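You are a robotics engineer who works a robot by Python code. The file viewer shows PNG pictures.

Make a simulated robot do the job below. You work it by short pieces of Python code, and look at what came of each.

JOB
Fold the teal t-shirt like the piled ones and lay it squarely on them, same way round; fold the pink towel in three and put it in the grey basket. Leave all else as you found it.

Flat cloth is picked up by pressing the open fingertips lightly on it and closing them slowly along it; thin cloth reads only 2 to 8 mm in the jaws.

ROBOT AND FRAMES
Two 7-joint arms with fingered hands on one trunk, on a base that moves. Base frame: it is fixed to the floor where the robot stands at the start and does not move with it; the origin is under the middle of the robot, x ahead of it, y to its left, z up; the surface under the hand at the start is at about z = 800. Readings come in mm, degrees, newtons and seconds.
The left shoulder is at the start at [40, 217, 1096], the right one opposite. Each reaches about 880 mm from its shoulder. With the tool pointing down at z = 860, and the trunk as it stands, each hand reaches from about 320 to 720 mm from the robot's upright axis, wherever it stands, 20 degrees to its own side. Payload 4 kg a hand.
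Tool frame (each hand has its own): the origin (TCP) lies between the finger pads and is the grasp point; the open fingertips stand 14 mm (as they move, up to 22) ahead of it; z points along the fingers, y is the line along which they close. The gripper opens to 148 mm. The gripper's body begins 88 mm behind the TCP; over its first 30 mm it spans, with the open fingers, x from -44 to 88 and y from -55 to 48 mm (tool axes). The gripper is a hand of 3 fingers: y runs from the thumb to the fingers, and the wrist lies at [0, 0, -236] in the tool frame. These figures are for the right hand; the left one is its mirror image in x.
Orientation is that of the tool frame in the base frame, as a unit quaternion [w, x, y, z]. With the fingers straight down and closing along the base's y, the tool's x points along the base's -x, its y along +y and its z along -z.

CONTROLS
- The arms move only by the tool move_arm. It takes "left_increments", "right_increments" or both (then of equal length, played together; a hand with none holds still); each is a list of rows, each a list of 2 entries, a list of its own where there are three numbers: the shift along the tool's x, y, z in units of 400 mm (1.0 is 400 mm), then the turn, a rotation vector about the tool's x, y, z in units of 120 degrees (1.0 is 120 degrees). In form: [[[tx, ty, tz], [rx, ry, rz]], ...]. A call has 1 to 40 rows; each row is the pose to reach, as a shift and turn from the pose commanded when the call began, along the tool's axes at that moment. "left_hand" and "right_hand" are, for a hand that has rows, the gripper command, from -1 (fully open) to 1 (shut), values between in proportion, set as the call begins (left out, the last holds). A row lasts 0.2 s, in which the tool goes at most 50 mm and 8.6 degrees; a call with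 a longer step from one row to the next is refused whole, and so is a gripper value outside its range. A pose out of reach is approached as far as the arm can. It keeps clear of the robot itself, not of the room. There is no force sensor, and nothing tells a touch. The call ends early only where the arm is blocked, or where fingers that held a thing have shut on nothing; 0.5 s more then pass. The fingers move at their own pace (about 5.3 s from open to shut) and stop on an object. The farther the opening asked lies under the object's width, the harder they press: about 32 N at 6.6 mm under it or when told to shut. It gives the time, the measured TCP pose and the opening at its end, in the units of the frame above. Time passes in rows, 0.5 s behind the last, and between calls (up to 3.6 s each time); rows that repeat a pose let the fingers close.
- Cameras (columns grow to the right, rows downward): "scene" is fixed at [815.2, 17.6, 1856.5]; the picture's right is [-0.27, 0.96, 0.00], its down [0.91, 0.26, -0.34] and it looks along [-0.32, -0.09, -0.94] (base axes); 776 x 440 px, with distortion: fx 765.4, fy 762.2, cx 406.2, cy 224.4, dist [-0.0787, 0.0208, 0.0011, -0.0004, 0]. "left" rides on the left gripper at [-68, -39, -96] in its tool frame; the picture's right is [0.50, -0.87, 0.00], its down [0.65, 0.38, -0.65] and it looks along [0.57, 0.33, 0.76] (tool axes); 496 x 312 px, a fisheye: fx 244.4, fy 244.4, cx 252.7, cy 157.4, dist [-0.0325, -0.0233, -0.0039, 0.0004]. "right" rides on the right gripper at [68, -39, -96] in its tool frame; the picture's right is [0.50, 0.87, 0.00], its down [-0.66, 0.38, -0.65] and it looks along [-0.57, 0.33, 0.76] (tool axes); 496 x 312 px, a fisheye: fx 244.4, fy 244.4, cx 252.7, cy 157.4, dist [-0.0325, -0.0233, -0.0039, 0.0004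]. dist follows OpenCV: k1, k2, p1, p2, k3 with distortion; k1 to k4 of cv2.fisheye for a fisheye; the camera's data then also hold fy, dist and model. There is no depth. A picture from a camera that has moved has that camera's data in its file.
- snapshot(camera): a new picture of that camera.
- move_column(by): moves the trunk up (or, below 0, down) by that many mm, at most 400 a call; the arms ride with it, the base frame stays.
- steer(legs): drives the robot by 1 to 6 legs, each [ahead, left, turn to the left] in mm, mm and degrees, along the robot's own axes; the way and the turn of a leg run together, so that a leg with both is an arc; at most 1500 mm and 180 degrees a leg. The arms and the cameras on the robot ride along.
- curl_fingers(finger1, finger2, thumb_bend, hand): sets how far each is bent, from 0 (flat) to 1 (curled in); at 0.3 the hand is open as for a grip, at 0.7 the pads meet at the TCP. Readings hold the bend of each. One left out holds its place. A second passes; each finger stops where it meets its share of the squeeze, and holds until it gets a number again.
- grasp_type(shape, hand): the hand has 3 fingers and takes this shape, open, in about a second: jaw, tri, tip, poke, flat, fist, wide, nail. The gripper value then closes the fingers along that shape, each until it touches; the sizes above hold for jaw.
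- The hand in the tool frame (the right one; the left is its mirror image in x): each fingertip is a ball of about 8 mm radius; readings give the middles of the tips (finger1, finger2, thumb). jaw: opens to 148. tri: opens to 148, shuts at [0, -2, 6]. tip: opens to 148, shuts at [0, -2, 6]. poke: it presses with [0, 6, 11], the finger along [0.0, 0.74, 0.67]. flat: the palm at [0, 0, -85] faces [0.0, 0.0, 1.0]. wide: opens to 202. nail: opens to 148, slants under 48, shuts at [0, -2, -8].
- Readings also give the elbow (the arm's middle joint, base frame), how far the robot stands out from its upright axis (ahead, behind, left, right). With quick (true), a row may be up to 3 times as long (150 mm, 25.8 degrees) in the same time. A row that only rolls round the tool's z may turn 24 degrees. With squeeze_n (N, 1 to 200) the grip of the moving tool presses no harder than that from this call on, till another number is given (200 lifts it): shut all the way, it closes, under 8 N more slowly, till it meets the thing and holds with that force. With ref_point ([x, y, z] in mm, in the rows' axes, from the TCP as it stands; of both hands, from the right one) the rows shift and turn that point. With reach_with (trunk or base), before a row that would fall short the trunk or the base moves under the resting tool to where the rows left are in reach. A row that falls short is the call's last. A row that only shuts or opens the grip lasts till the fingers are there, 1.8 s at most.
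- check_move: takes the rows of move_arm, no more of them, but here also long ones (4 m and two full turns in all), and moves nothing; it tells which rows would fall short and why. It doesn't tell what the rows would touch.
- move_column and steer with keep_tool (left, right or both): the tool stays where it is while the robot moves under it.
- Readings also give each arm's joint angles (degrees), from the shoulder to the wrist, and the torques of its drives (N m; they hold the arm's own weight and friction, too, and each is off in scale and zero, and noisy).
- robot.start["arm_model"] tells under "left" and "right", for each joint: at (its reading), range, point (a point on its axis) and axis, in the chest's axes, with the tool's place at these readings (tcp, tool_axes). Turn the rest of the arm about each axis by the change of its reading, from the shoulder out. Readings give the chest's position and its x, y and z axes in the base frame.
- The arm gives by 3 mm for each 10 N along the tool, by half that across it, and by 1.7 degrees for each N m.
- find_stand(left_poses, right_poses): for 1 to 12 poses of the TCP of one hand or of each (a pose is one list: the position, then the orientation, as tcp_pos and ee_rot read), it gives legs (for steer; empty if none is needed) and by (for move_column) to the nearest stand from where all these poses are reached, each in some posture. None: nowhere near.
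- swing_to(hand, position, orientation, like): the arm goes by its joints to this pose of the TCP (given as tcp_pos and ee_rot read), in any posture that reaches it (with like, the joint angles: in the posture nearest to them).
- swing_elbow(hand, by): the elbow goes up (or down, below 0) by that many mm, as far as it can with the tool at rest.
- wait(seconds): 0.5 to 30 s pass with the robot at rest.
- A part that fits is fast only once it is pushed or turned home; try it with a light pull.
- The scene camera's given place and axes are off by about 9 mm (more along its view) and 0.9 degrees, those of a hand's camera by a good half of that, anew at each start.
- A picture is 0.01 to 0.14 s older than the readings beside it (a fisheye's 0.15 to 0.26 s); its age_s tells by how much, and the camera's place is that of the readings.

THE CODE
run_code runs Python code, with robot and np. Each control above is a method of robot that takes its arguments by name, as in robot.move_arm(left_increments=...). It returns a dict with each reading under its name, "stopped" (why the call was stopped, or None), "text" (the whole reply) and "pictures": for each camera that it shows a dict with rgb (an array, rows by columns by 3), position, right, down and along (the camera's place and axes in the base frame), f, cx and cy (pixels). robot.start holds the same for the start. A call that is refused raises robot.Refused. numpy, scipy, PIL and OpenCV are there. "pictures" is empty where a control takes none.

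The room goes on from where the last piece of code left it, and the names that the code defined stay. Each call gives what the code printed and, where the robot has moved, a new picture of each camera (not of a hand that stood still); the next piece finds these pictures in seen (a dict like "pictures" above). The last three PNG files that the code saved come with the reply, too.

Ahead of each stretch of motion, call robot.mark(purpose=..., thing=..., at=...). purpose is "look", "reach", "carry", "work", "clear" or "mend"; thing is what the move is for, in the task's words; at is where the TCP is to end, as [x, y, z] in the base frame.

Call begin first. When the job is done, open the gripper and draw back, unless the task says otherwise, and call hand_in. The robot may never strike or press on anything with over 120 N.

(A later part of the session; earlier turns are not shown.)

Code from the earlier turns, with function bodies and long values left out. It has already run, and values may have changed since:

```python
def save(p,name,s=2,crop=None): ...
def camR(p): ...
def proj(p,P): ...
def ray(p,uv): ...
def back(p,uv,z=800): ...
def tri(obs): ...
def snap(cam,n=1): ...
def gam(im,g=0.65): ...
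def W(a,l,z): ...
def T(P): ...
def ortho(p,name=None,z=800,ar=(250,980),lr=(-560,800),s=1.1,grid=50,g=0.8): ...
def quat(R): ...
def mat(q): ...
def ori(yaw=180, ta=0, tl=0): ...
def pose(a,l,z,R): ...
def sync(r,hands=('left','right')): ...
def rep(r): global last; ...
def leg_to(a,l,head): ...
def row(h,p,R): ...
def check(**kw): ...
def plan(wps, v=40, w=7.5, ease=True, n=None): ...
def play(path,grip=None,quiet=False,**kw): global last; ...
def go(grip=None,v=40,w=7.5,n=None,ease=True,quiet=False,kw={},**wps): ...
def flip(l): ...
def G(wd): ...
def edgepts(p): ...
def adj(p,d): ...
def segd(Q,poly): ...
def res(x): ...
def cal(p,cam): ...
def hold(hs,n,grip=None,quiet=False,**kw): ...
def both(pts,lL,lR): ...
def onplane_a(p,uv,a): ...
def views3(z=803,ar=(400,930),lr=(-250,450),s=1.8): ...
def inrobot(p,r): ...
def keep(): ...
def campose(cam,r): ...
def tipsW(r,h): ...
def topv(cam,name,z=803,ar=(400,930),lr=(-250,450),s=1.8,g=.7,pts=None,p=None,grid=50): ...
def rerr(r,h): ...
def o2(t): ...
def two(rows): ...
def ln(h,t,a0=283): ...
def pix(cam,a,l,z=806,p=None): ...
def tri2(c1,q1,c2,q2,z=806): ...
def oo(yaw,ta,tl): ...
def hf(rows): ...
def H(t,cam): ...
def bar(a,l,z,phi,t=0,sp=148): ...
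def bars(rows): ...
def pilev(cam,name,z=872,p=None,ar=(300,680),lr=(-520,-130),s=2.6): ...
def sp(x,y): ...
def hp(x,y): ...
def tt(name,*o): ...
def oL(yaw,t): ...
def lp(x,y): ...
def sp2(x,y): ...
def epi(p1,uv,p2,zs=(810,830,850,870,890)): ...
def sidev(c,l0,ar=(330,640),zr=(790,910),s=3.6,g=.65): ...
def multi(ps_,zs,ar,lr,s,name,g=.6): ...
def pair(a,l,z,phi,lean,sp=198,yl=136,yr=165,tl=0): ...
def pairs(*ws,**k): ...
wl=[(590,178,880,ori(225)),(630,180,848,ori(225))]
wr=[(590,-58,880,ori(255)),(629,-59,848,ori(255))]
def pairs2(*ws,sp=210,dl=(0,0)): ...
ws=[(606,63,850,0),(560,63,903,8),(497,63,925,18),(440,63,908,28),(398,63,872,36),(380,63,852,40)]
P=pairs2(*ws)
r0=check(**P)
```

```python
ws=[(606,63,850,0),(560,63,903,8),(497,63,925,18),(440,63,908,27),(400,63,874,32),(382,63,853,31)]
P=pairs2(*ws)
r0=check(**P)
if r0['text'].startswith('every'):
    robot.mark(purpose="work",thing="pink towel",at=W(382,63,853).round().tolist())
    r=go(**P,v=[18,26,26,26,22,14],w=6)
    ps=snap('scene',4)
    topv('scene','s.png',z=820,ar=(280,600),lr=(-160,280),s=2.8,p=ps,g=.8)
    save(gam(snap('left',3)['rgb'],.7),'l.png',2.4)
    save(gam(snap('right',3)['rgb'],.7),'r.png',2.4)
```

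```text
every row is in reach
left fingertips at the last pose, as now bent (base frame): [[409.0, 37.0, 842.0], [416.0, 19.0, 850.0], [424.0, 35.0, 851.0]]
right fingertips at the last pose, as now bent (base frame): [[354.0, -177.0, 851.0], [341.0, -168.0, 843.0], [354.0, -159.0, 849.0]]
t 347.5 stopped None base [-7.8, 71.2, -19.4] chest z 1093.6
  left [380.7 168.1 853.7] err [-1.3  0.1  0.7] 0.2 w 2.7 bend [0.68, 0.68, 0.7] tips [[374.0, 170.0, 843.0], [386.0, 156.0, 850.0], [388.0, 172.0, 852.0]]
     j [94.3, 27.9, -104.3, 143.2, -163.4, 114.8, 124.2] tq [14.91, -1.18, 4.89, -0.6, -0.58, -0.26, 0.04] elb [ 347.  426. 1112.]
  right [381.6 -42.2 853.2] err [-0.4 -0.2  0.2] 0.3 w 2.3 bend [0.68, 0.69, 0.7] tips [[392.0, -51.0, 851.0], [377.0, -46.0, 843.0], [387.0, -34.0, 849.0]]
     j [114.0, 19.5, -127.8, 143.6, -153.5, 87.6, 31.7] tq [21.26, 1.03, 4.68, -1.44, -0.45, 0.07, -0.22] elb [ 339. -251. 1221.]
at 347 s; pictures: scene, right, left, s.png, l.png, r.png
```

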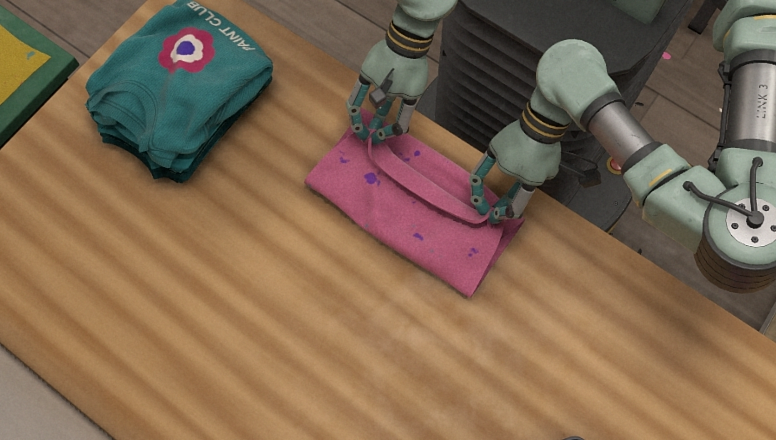

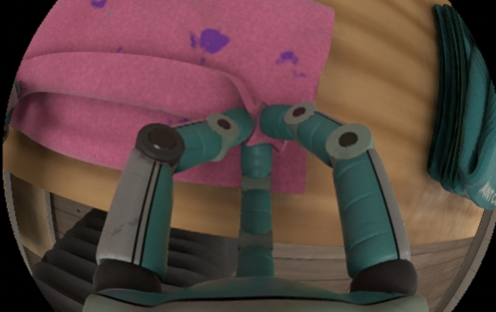

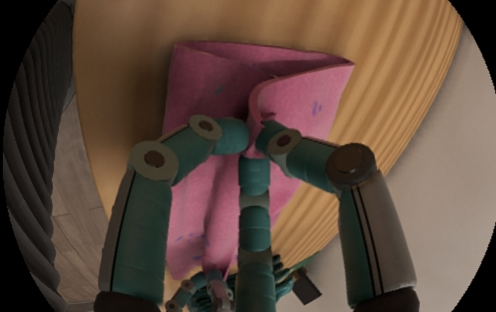

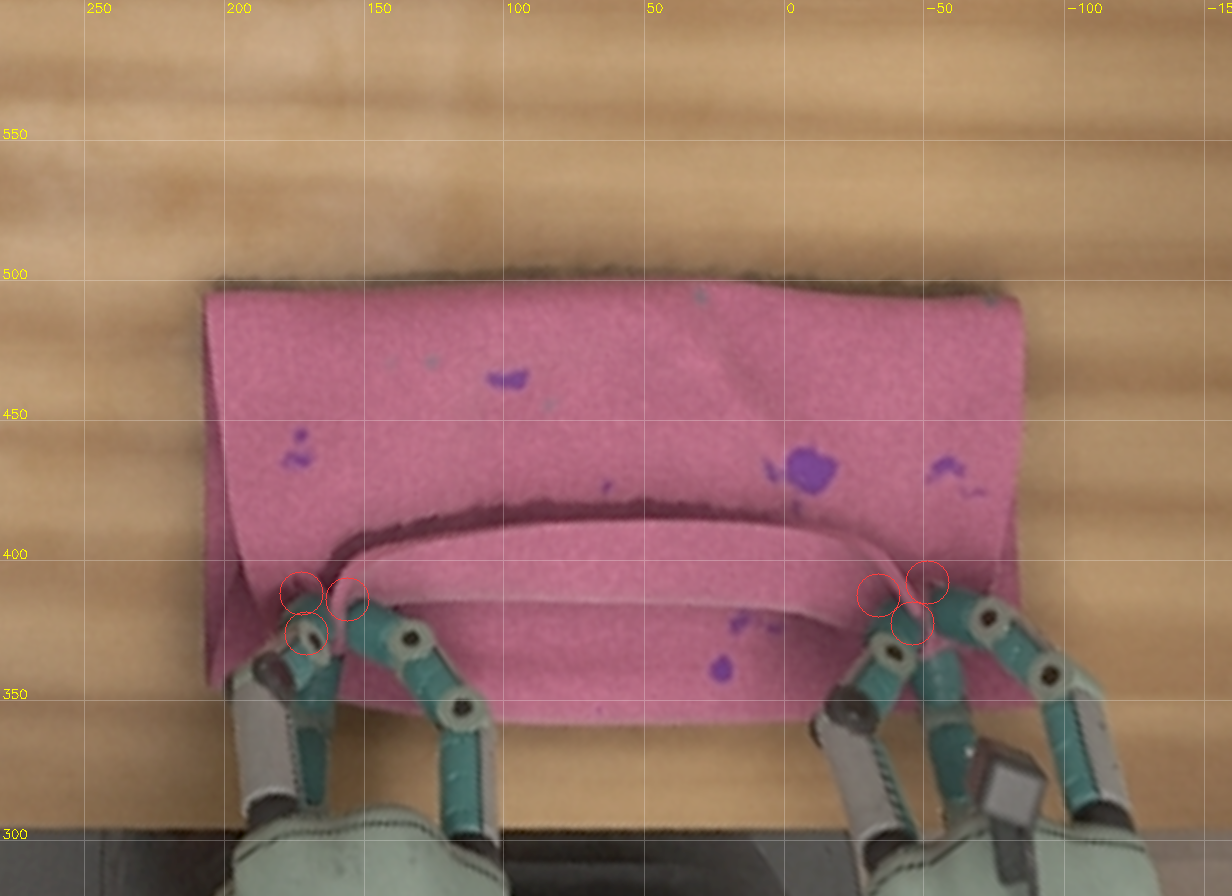

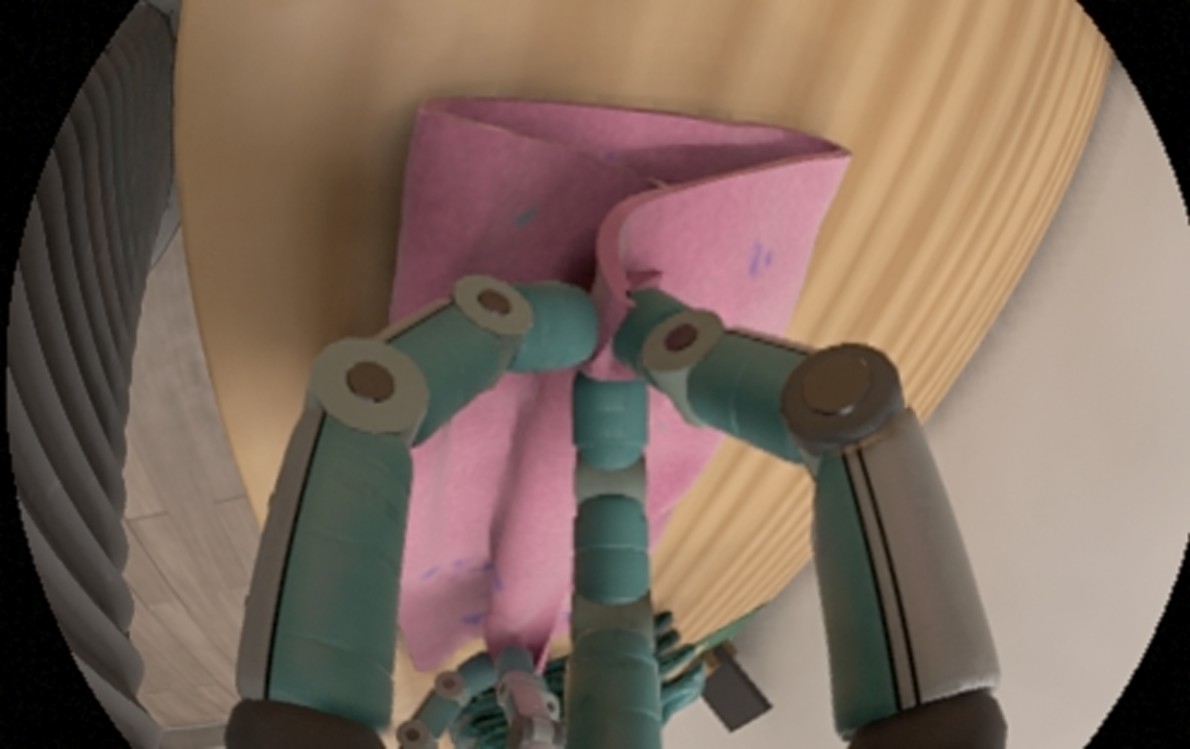

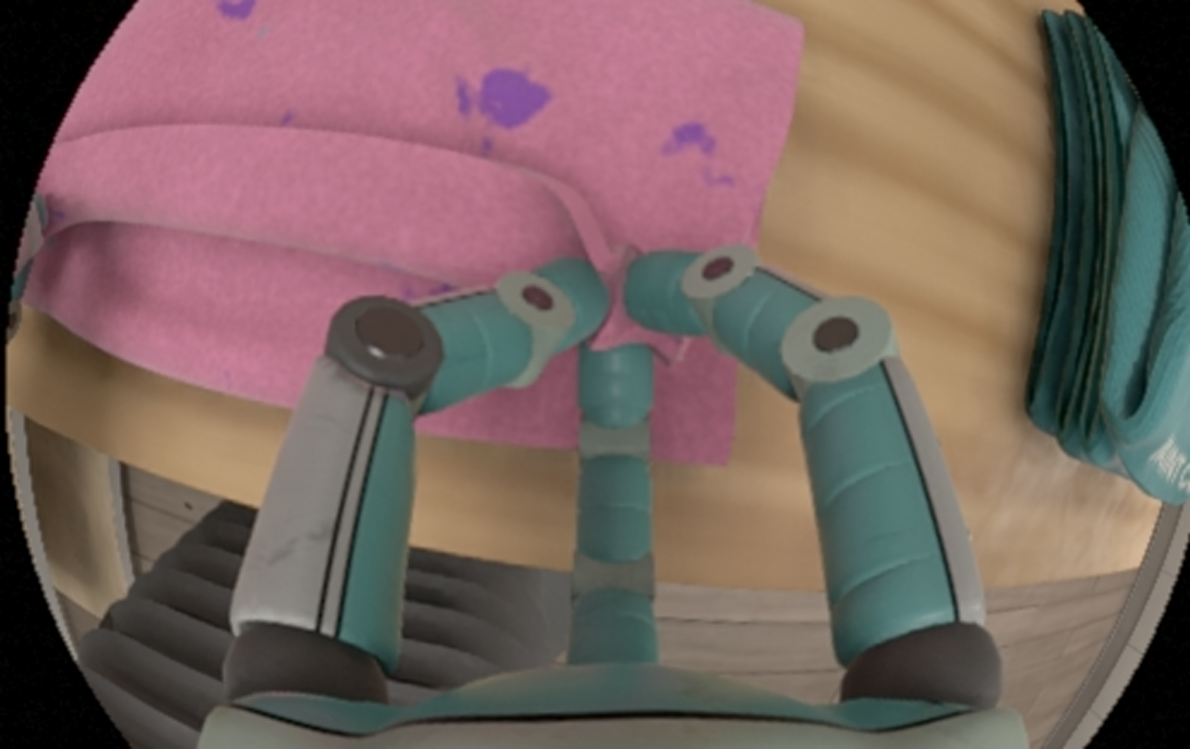

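```python
keep()
robot.mark(purpose="clear",thing="pink towel",at=W(400,63,915).round().tolist())
P=pairs2((376,63,855,27),sp=222)
r0=check(**P)
go(**P,n=7,ease=False,grip=G(60),quiet=True)
P=pairs2((370,63,885,20),(395,63,915,6),sp=236)
r=go(**P,v=[16,22])
ps=snap('scene',4)
topv('scene','s.png',z=820,ar=(280,600),lr=(-160,280),s=2.8,p=ps,g=.8)
save(gam(snap('left',3)['rgb'],.7),'l.png',2.4)
save(gam(snap('right',3)['rgb'],.7),'r.png',2.4)
```

```text
every row is in reach
left fingertips at the last pose, as now bent (base frame): [[404.0, 45.0, 845.0], [412.0, 28.0, 851.0], [420.0, 43.0, 852.0]]
right fingertips at the last pose, as now bent (base frame): [[346.0, -181.0, 853.0], [332.0, -171.0, 846.0], [346.0, -163.0, 851.0]]
t 351.4 stopped None base [-7.8, 71.2, -19.4] chest z 1093.7
  left [393.9 180.8 915.9] err [-1.1 -0.2  0.9] 0.2 w 61.6 bend [0.54, 0.54, 0.53] tips [[358.0, 190.0, 907.0], [405.0, 144.0, 911.0], [422.0, 207.0, 913.0]]
     j [98.5, 33.5, -88.9, 121.8, -123.0, 110.8, 97.6] tq [16.76, -0.86, 5.95, -1.57, -0.25, -0.06, 0.09] elb [ 328.  458. 1143.]
  right [395.3 -55.3 914.6] err [ 0.3 -0.3 -0.4] 0.2 w 61.4 bend [0.54, 0.53, 0.53] tips [[423.0, -82.0, 911.0], [360.0, -65.0, 904.0], [406.0, -19.0, 910.0]]
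     j [122.3, 28.8, -120.2, 122.1, -99.9, 75.9, -11.7] tq [21.6, -0.62, 5.65, -4.06, -0.29, -0.08, -0.27] elb [ 298. -304. 1259.]
at 351 s; pictures: scene, right, left, s.png, l.png, r.png
```

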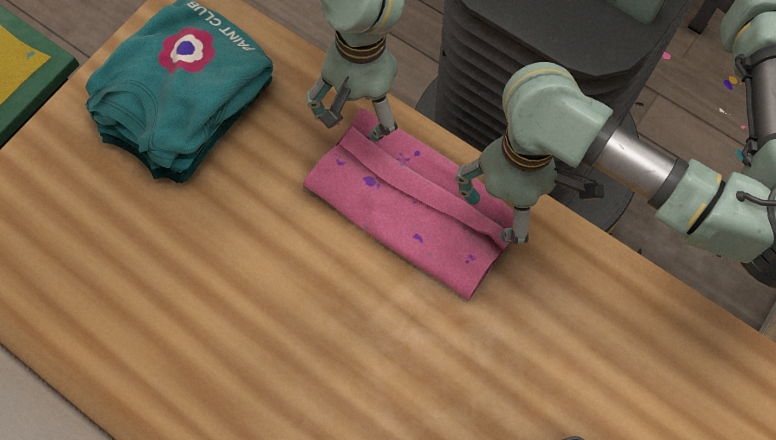

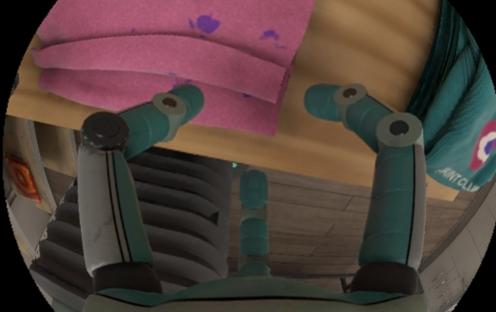

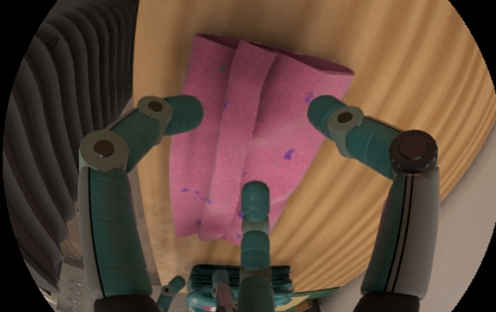

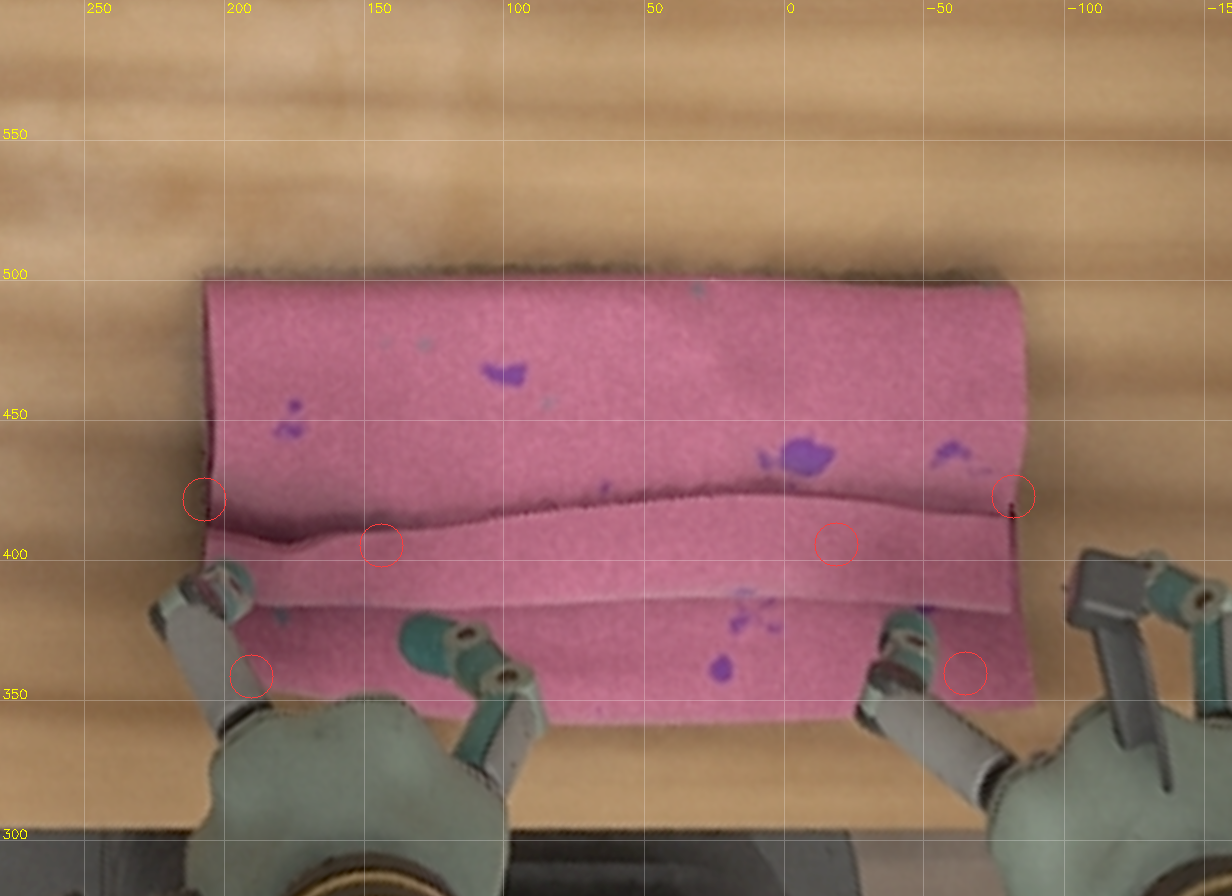

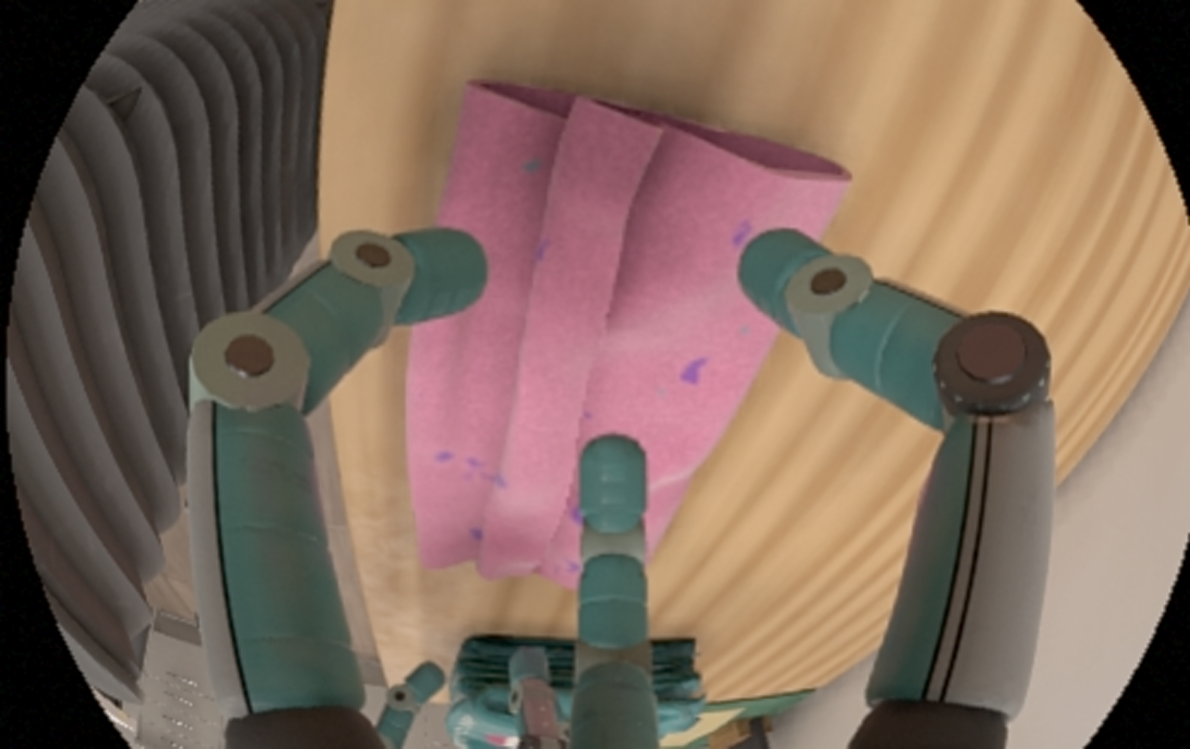

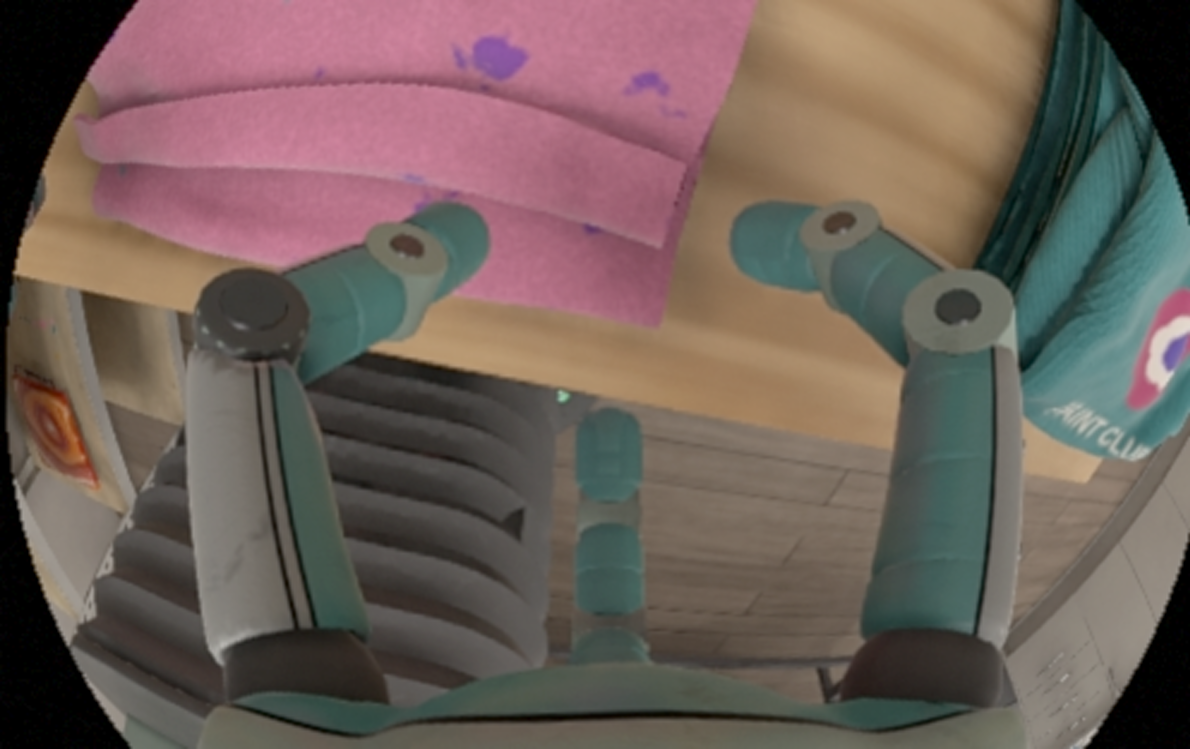

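```python
keep()
pl=snap('left',5); pr=snap('right',5); ps=snap('scene',5)
cl=cal(pl,'left'); cr=cal(pr,'right'); cs=cal(ps,'scene')
def sp_(a,l,z=820): return proj(cs,W(a,l,z))
tt('lip L corner',(cl,np.array([275.8,53.3])),(cs,sp_(411.5,206)))
tt('lip R corner',(cr,np.array([686/2.4,163/2.4])),(cs,sp_(417,-80)))
tt('lip R fold',(cr,np.array([660/2.4,247/2.4])),(cs,sp_(381.5,-80.5)))
tt('big spot',(cr,np.array([497/2.4,57/2.4])),(cs,sp_(436.5,-7)))
tt('spot R',(cr,np.array([648/2.4,83/2.4])),(cs,sp_(439,-60)))
tt('spot mid',(cl,np.array([694/2.4,371/2.4])),(cs,sp_(466.5,100)))
tt('spot L',(cl,np.array([739/2.4,238/2.4])),(cs,sp_(446.5,177)))
tt('fold1 L',(cl,np.array([470/2.4,82/2.4])),(cs,proj(cs,W(355,206,820))))
save(gam(pl['rgb'],.8),'l.png',7,crop=(180,20,370,140))
save(gam(ps['rgb'],.8),'s.png',5,crop=(290,100,540,310))
```

```text
lip L corner [416. 209. 833.] [[-1.2, 2.0], [0.8, 1.0]]
lip R corner [420. -78. 828.] [[-1.0, 0.5], [-0.6, 0.0]]
lip R fold [382. -82. 816.] [[-0.6, 2.1], [-0.8, 1.0]]
big spot [439.  -7. 823.] [[-2.0, 2.2], [-1.5, 0.7]]
spot R [444. -57. 832.] [[-1.6, 0.8], [-1.0, 0.0]]
spot mid [467. 101. 815.] [[-1.8, 1.7], [0.5, 1.8]]
spot L [452. 180. 837.] [[-0.8, 1.1], [0.4, 0.6]]
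fold1 L [355. 208. 816.] [[-1.8, 2.4], [0.7, 1.4]]
at 351 s; pictures: l.png, s.png
```

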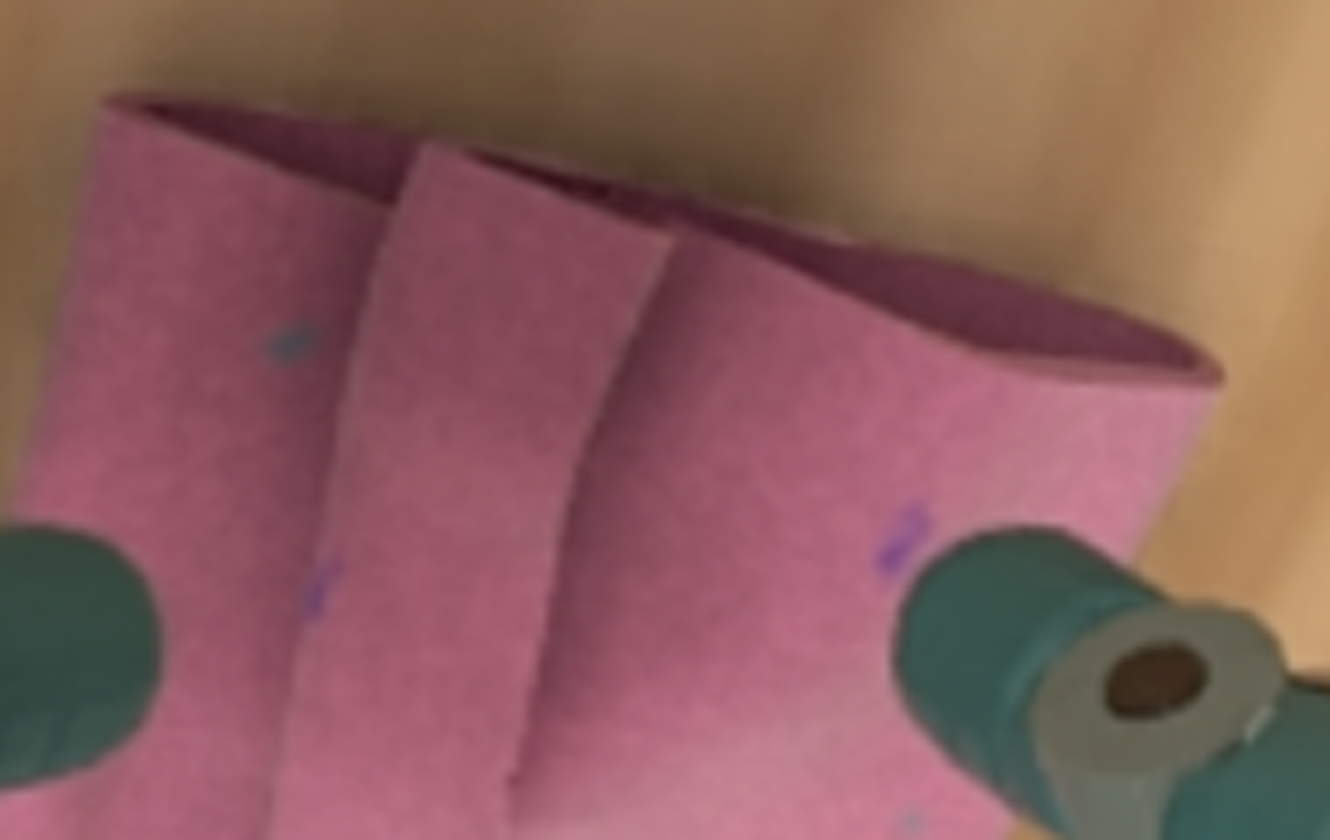

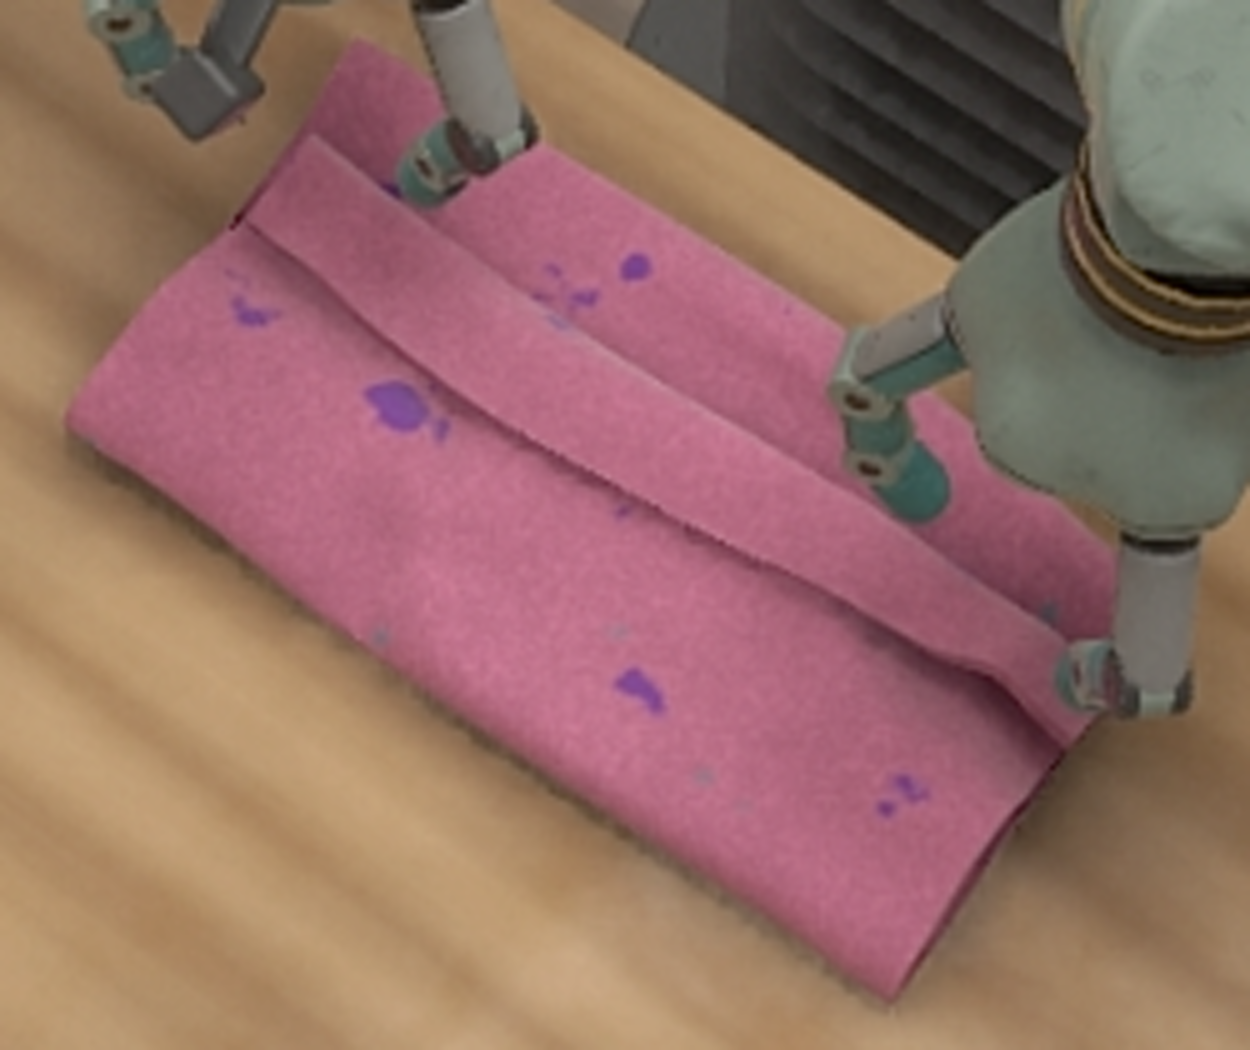

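```python
def tipo(R,ang,yaw,w):  # offset (table frame) of the tip at table azimuth ang for a hand of this yaw
    r=7.3+0.505*w; d=np.radians(ang-yaw)
    # tool y at azimuth yaw; tool x at yaw+90 (z down)
    return T(R@np.array([r*np.sin(d),r*np.cos(d),6.]))
print(tipo(ori(225),45,225,60), tipo(ori(255),315,255,60))
RL=ori(195,-15); RR=ori(285,-15)
oLf=tipo(RL,15,195,68); oRf=tipo(RR,345,285,68); print(oLf,oRf)
def fl(a,l,z): return tuple(np.array([a,l,z])-oLf)+(RL,)
def fr(a,l,z): return tuple(np.array([a,l,z])-oRf)+(RR,)
wl=[fl(436,172,868),fl(430,172,830)]; wr=[fr(438,-48,868),fr(434,-48,828)]
wl2=[fl(405,172,830),fl(380,172,834),fl(352,172,840)]; wr2=[fr(409,-48,828),fr(382,-48,833),fr(352,-48,840)]
r0=check(left=wl+wl2,right=wr+wr2)
if r0['text'].startswith('every'):
    robot.mark(purpose="work",thing="pink towel",at=W(312,63,856).round().tolist())
    r=go(left=wl,right=wr,v=[25,14],grip=G(68))
    save(gam(snap('left',3)['rgb'],.7),'l.png',2.4)
    save(gam(snap('right',3)['rgb'],.7),'r.png',2.4)
```

```text
[26.58721497 26.58721497 -6.        ] [ 26.58721497 -26.58721497  -6.        ]
[ 37.29773464  10.77722504 -16.20555496] [ 37.29773464 -10.77722504 -16.20555496]
every row is in reach
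left fingertips at the last pose, as now bent (base frame): [[332.0, 83.0, 858.0], [327.0, 17.0, 853.0], [385.0, 47.0, 841.0]]
right fingertips at the last pose, as now bent (base frame): [[314.0, -160.0, 841.0], [250.0, -155.0, 857.0], [286.0, -101.0, 853.0]]
t 353.7 stopped None base [-7.8, 71.2, -19.4] chest z 1093.7
  left [391.5 161.6 846.9] err [-1.2  0.4  0.7] 0.1 w 68.4 bend [0.52, 0.52, 0.51] tips [[362.0, 191.0, 849.0], [379.0, 121.0, 846.0], [429.0, 172.0, 830.0]]
     j [91.9, 27.2, -95.8, 102.7, -109.4, 107.4, 55.3] tq [18.31, -1.23, 6.28, -0.73, 0.16, -0.05, 0.05] elb [ 349.  422. 1103.]
  right [396.8 -37.2 844.1] err [ 0.1 -0.  -0.1] 0.4 w 68.2 bend [0.52, 0.52, 0.51] tips [[434.0, -48.0, 828.0], [368.0, -67.0, 846.0], [384.0, 3.0, 841.0]]
     j [108.5, 22.5, -121.0, 101.9, -85.7, 82.4, -63.0] tq [25.06, -0.79, 6.37, -3.31, 0.14, 0.02, -0.14] elb [ 344. -267. 1190.]
at 354 s; pictures: scene, right, left, l.png, r.png
```

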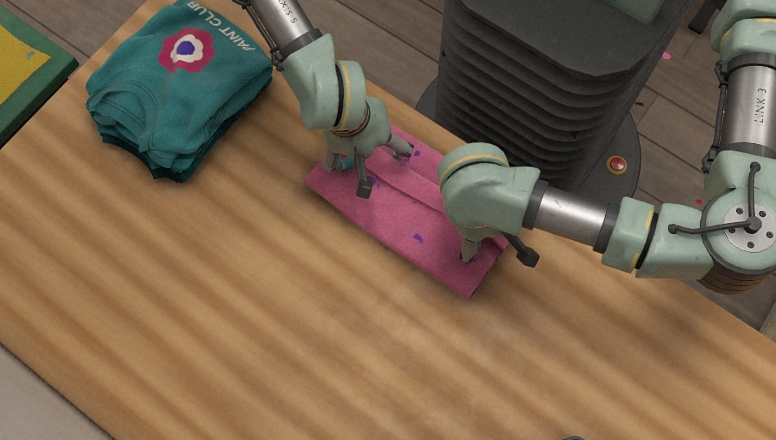

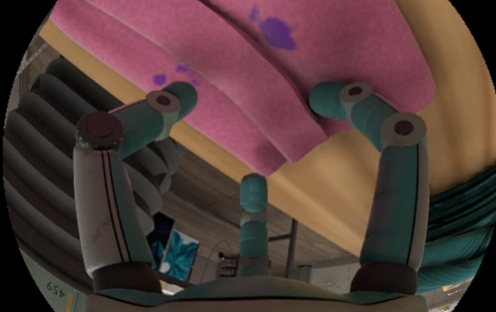

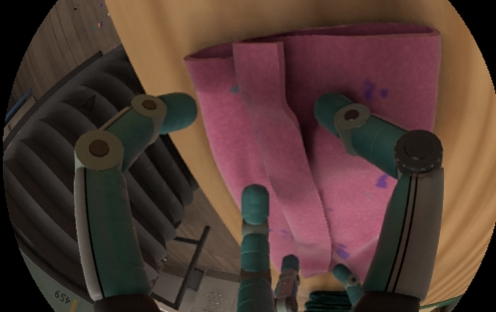

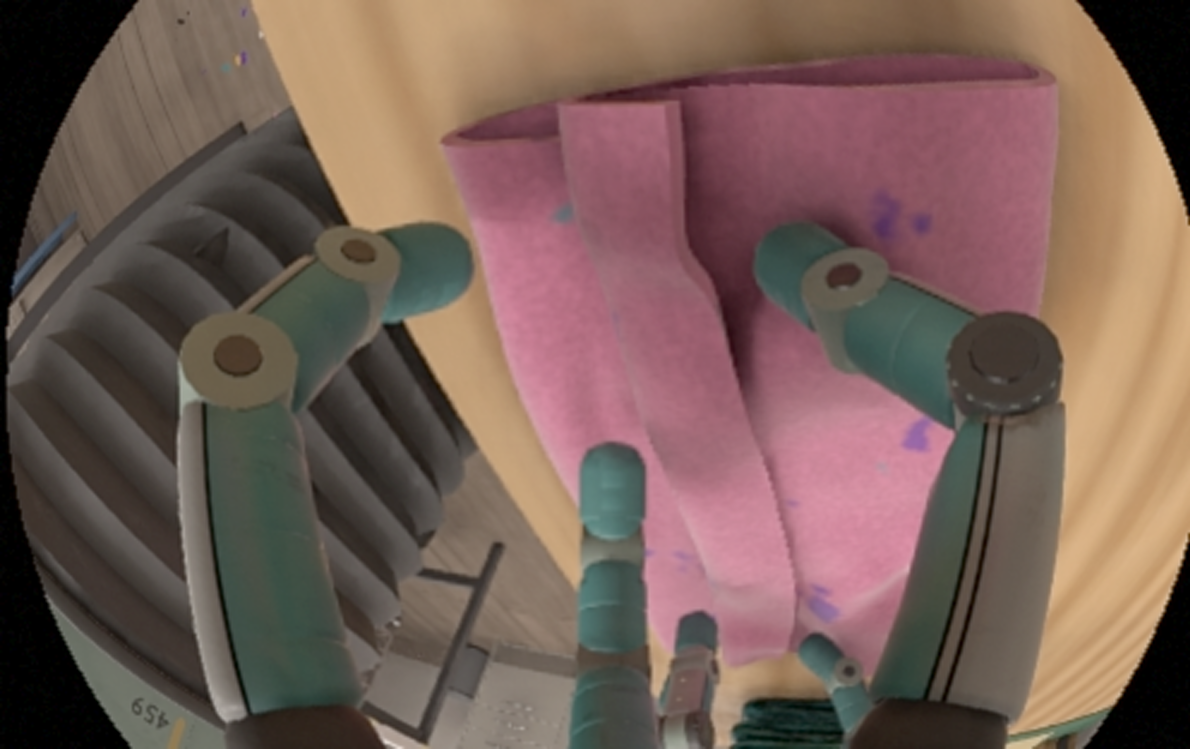

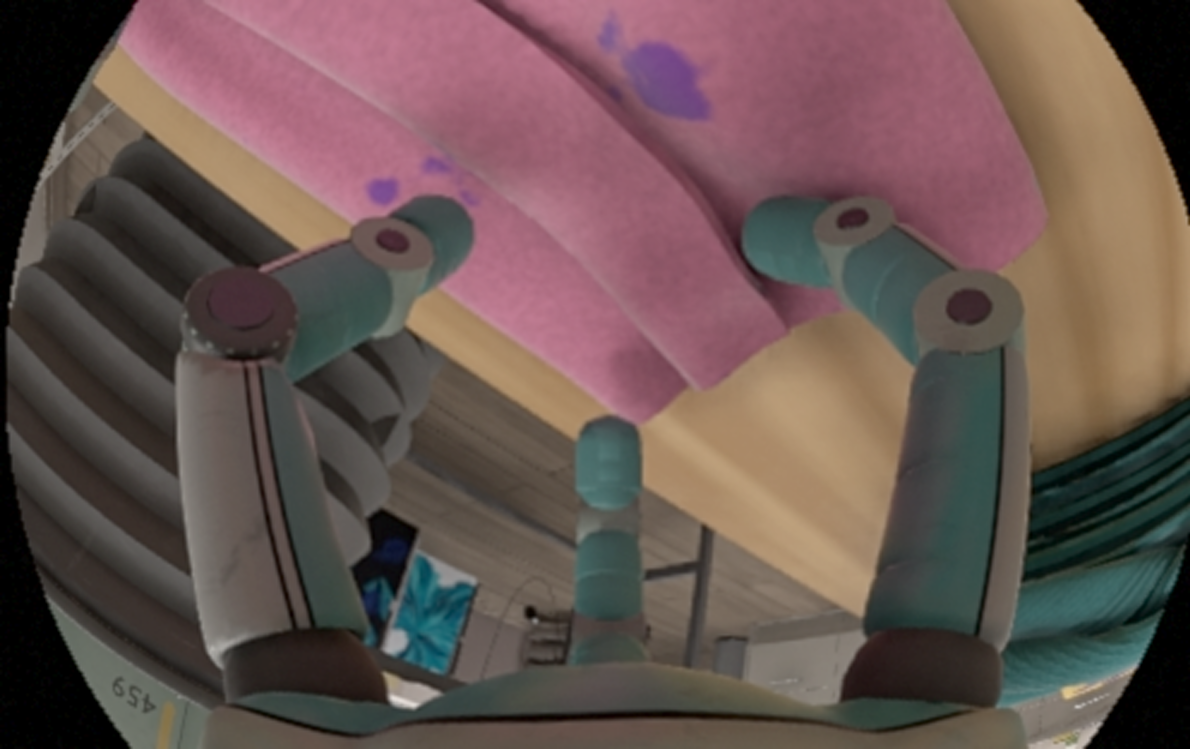

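```python
r=go(left=wl2+[fl(350,172,870)],right=wr2+[fr(350,-48,870)],v=[11,12,14,18])
ps=snap('scene',4)
topv('scene','s.png',z=820,ar=(280,600),lr=(-160,280),s=2.8,p=ps,g=.8)
save(gam(snap('left',3)['rgb'],.7),'l.png',2.4)
save(gam(snap('right',3)['rgb'],.7),'r.png',2.4)
```

```text
t 356.4 stopped None base [-7.8, 71.2, -19.4] chest z 1094.1
  left [312.  161.5 886.1] err [-0.7  0.3 -0.1] 0.1 w 68.4 bend [0.52, 0.52, 0.51] tips [[282.0, 191.0, 888.0], [300.0, 121.0, 885.0], [350.0, 172.0, 870.0]]
     j [93.3, 30.3, -89.9, 120.7, -107.0, 109.3, 70.2] tq [17.28, -1.6, 5.88, -0.86, 0.19, -0.02, 0.11] elb [ 340.  440. 1114.]
  right [312.9 -37.5 885.8] err [ 0.2 -0.3 -0.4] 0.2 w 68.2 bend [0.52, 0.52, 0.51] tips [[350.0, -49.0, 870.0], [284.0, -68.0, 888.0], [300.0, 3.0, 883.0]]
     j [114.9, 26.5, -117.5, 121.1, -84.9, 79.8, -47.7] tq [23.19, -0.76, 6.27, -2.9, 0.26, -0.02, -0.2] elb [ 323. -291. 1225.]
at 356 s; pictures: scene, right, left, s.png, l.png, r.png
```

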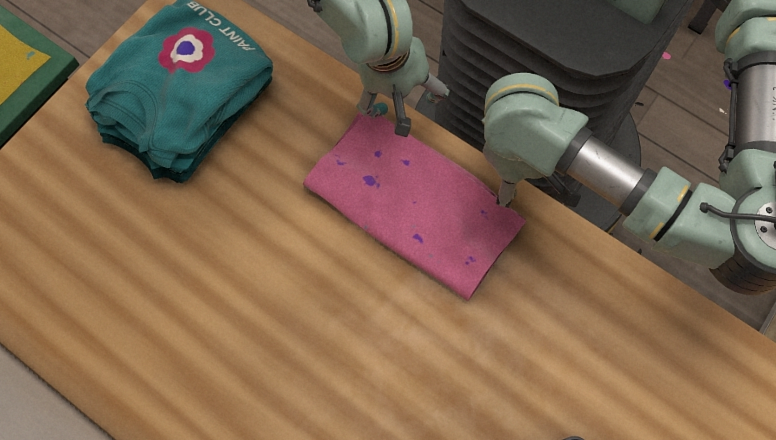

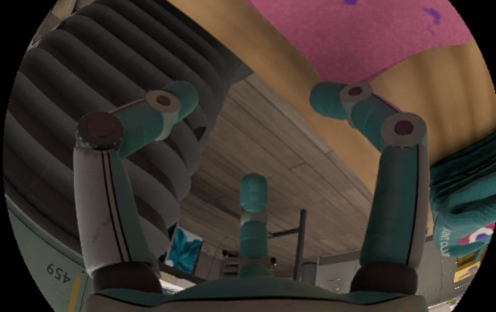

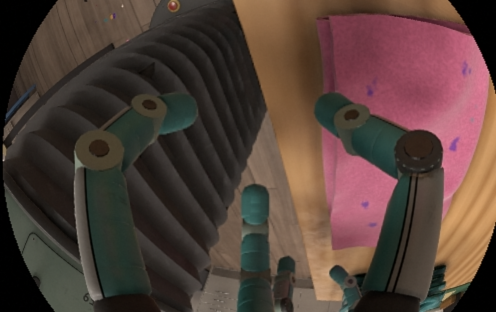

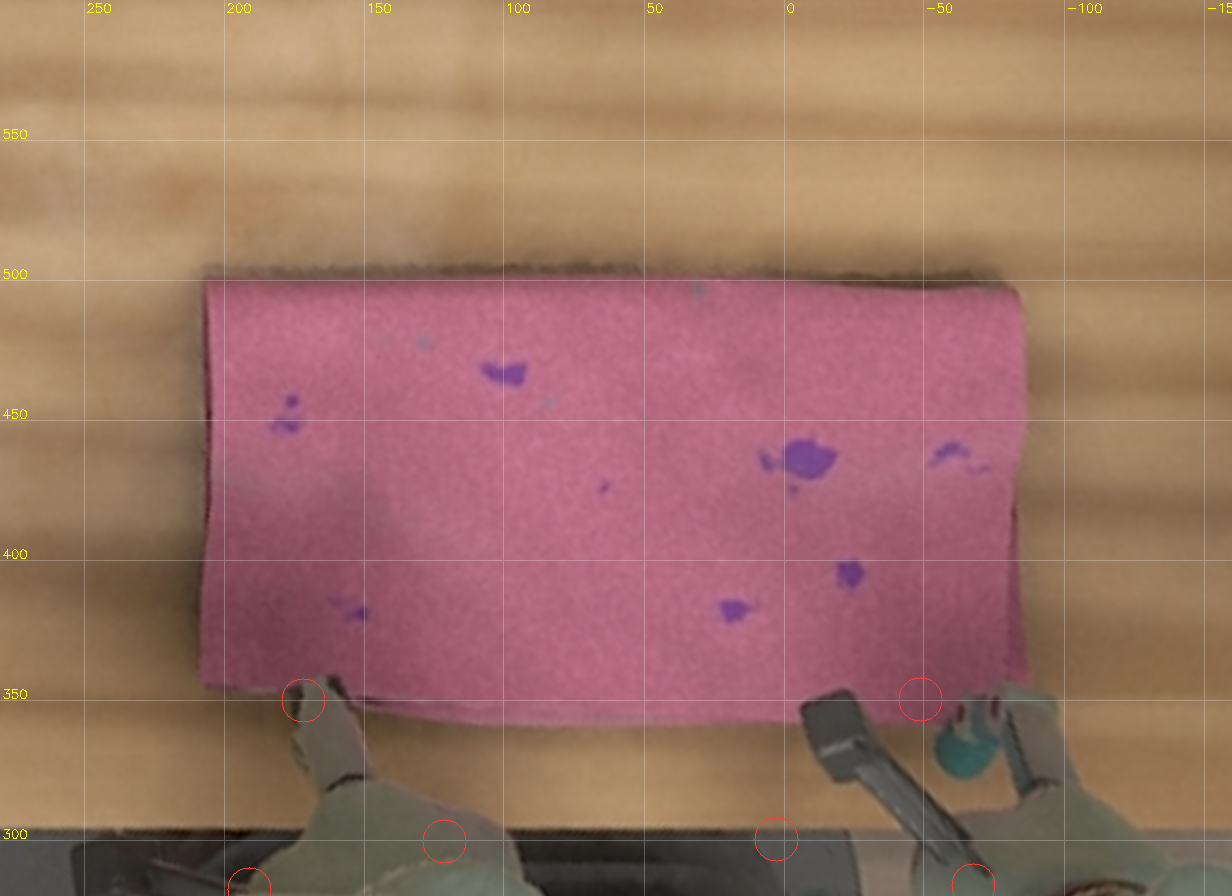

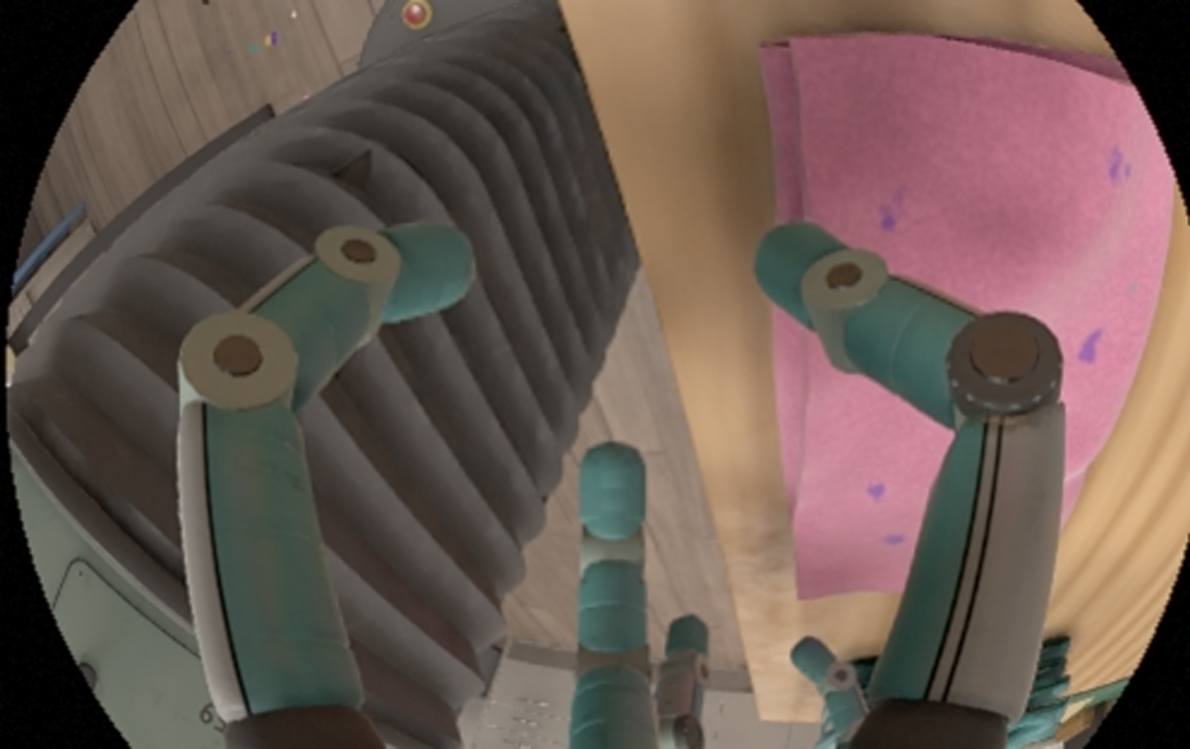

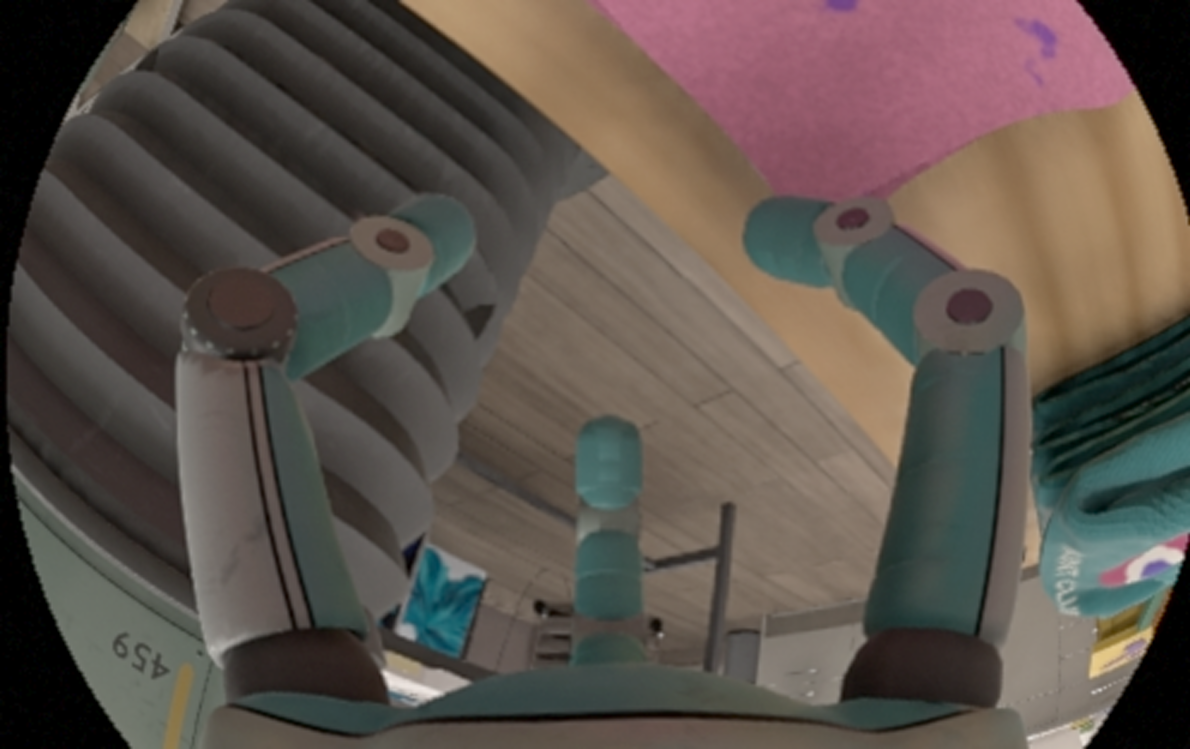

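```python
keep()
robot.mark(purpose="reach",thing="pink towel",at=W(421,62,817).round().tolist())
wl=[(385,172,885,ori(205,-5)),(422,178,858,ori(210)),(423,179,816.5,ori(210))]
wr=[(385,-50,885,ori(275,-5)),(420,-54,858,ori(270)),(420,-55,816.5,ori(270))]
r0=check(left=wl,right=wr)
if r0['text'].startswith('every'):
    r=go(left=wl,right=wr,v=[32,25,13],grip=G(56))
    save(gam(snap('left',3)['rgb'],.7),'l.png',2.4)
    save(gam(snap('right',3)['rgb'],.7),'r.png',2.4)
```

```text
every row is in reach
left fingertips at the last pose, as now bent (base frame): [[430.0, 61.0, 811.0], [444.0, -10.0, 812.0], [499.0, 37.0, 811.0]]
right fingertips at the last pose, as now bent (base frame): [[405.0, -223.0, 811.0], [337.0, -199.0, 811.0], [392.0, -151.0, 811.0]]
t 358.8 stopped None base [-7.8, 71.2, -19.4] chest z 1094.8
  left [421.9 178.3 822.1] err [-1.1 -0.7  5.6] 0.5 w 57.2 bend [0.55, 0.55, 0.55] tips [[390.0, 196.0, 816.0], [421.0, 143.0, 817.0], [453.0, 197.0, 816.0]]
     j [89.3, 31.3, -95.9, 110.6, -124.6, 101.3, 78.1] tq [13.09, -0.95, 2.12, -1.15, -0.28, -0.2, 0.08] elb [ 338.  446. 1088.]
  right [420.8 -55.2 822.1] err [ 0.8 -0.2  5.6] 0.3 w 56.8 bend [0.55, 0.55, 0.55] tips [[452.0, -73.0, 817.0], [390.0, -73.0, 816.0], [422.0, -19.0, 817.0]]
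     j [109.7, 25.5, -124.7, 111.0, -101.0, 70.5, -31.5] tq [16.45, -1.71, 2.73, -2.55, -0.03, -0.14, -0.24] elb [ 335. -286. 1194.]
at 359 s; pictures: scene, right, left, l.png, r.png
```

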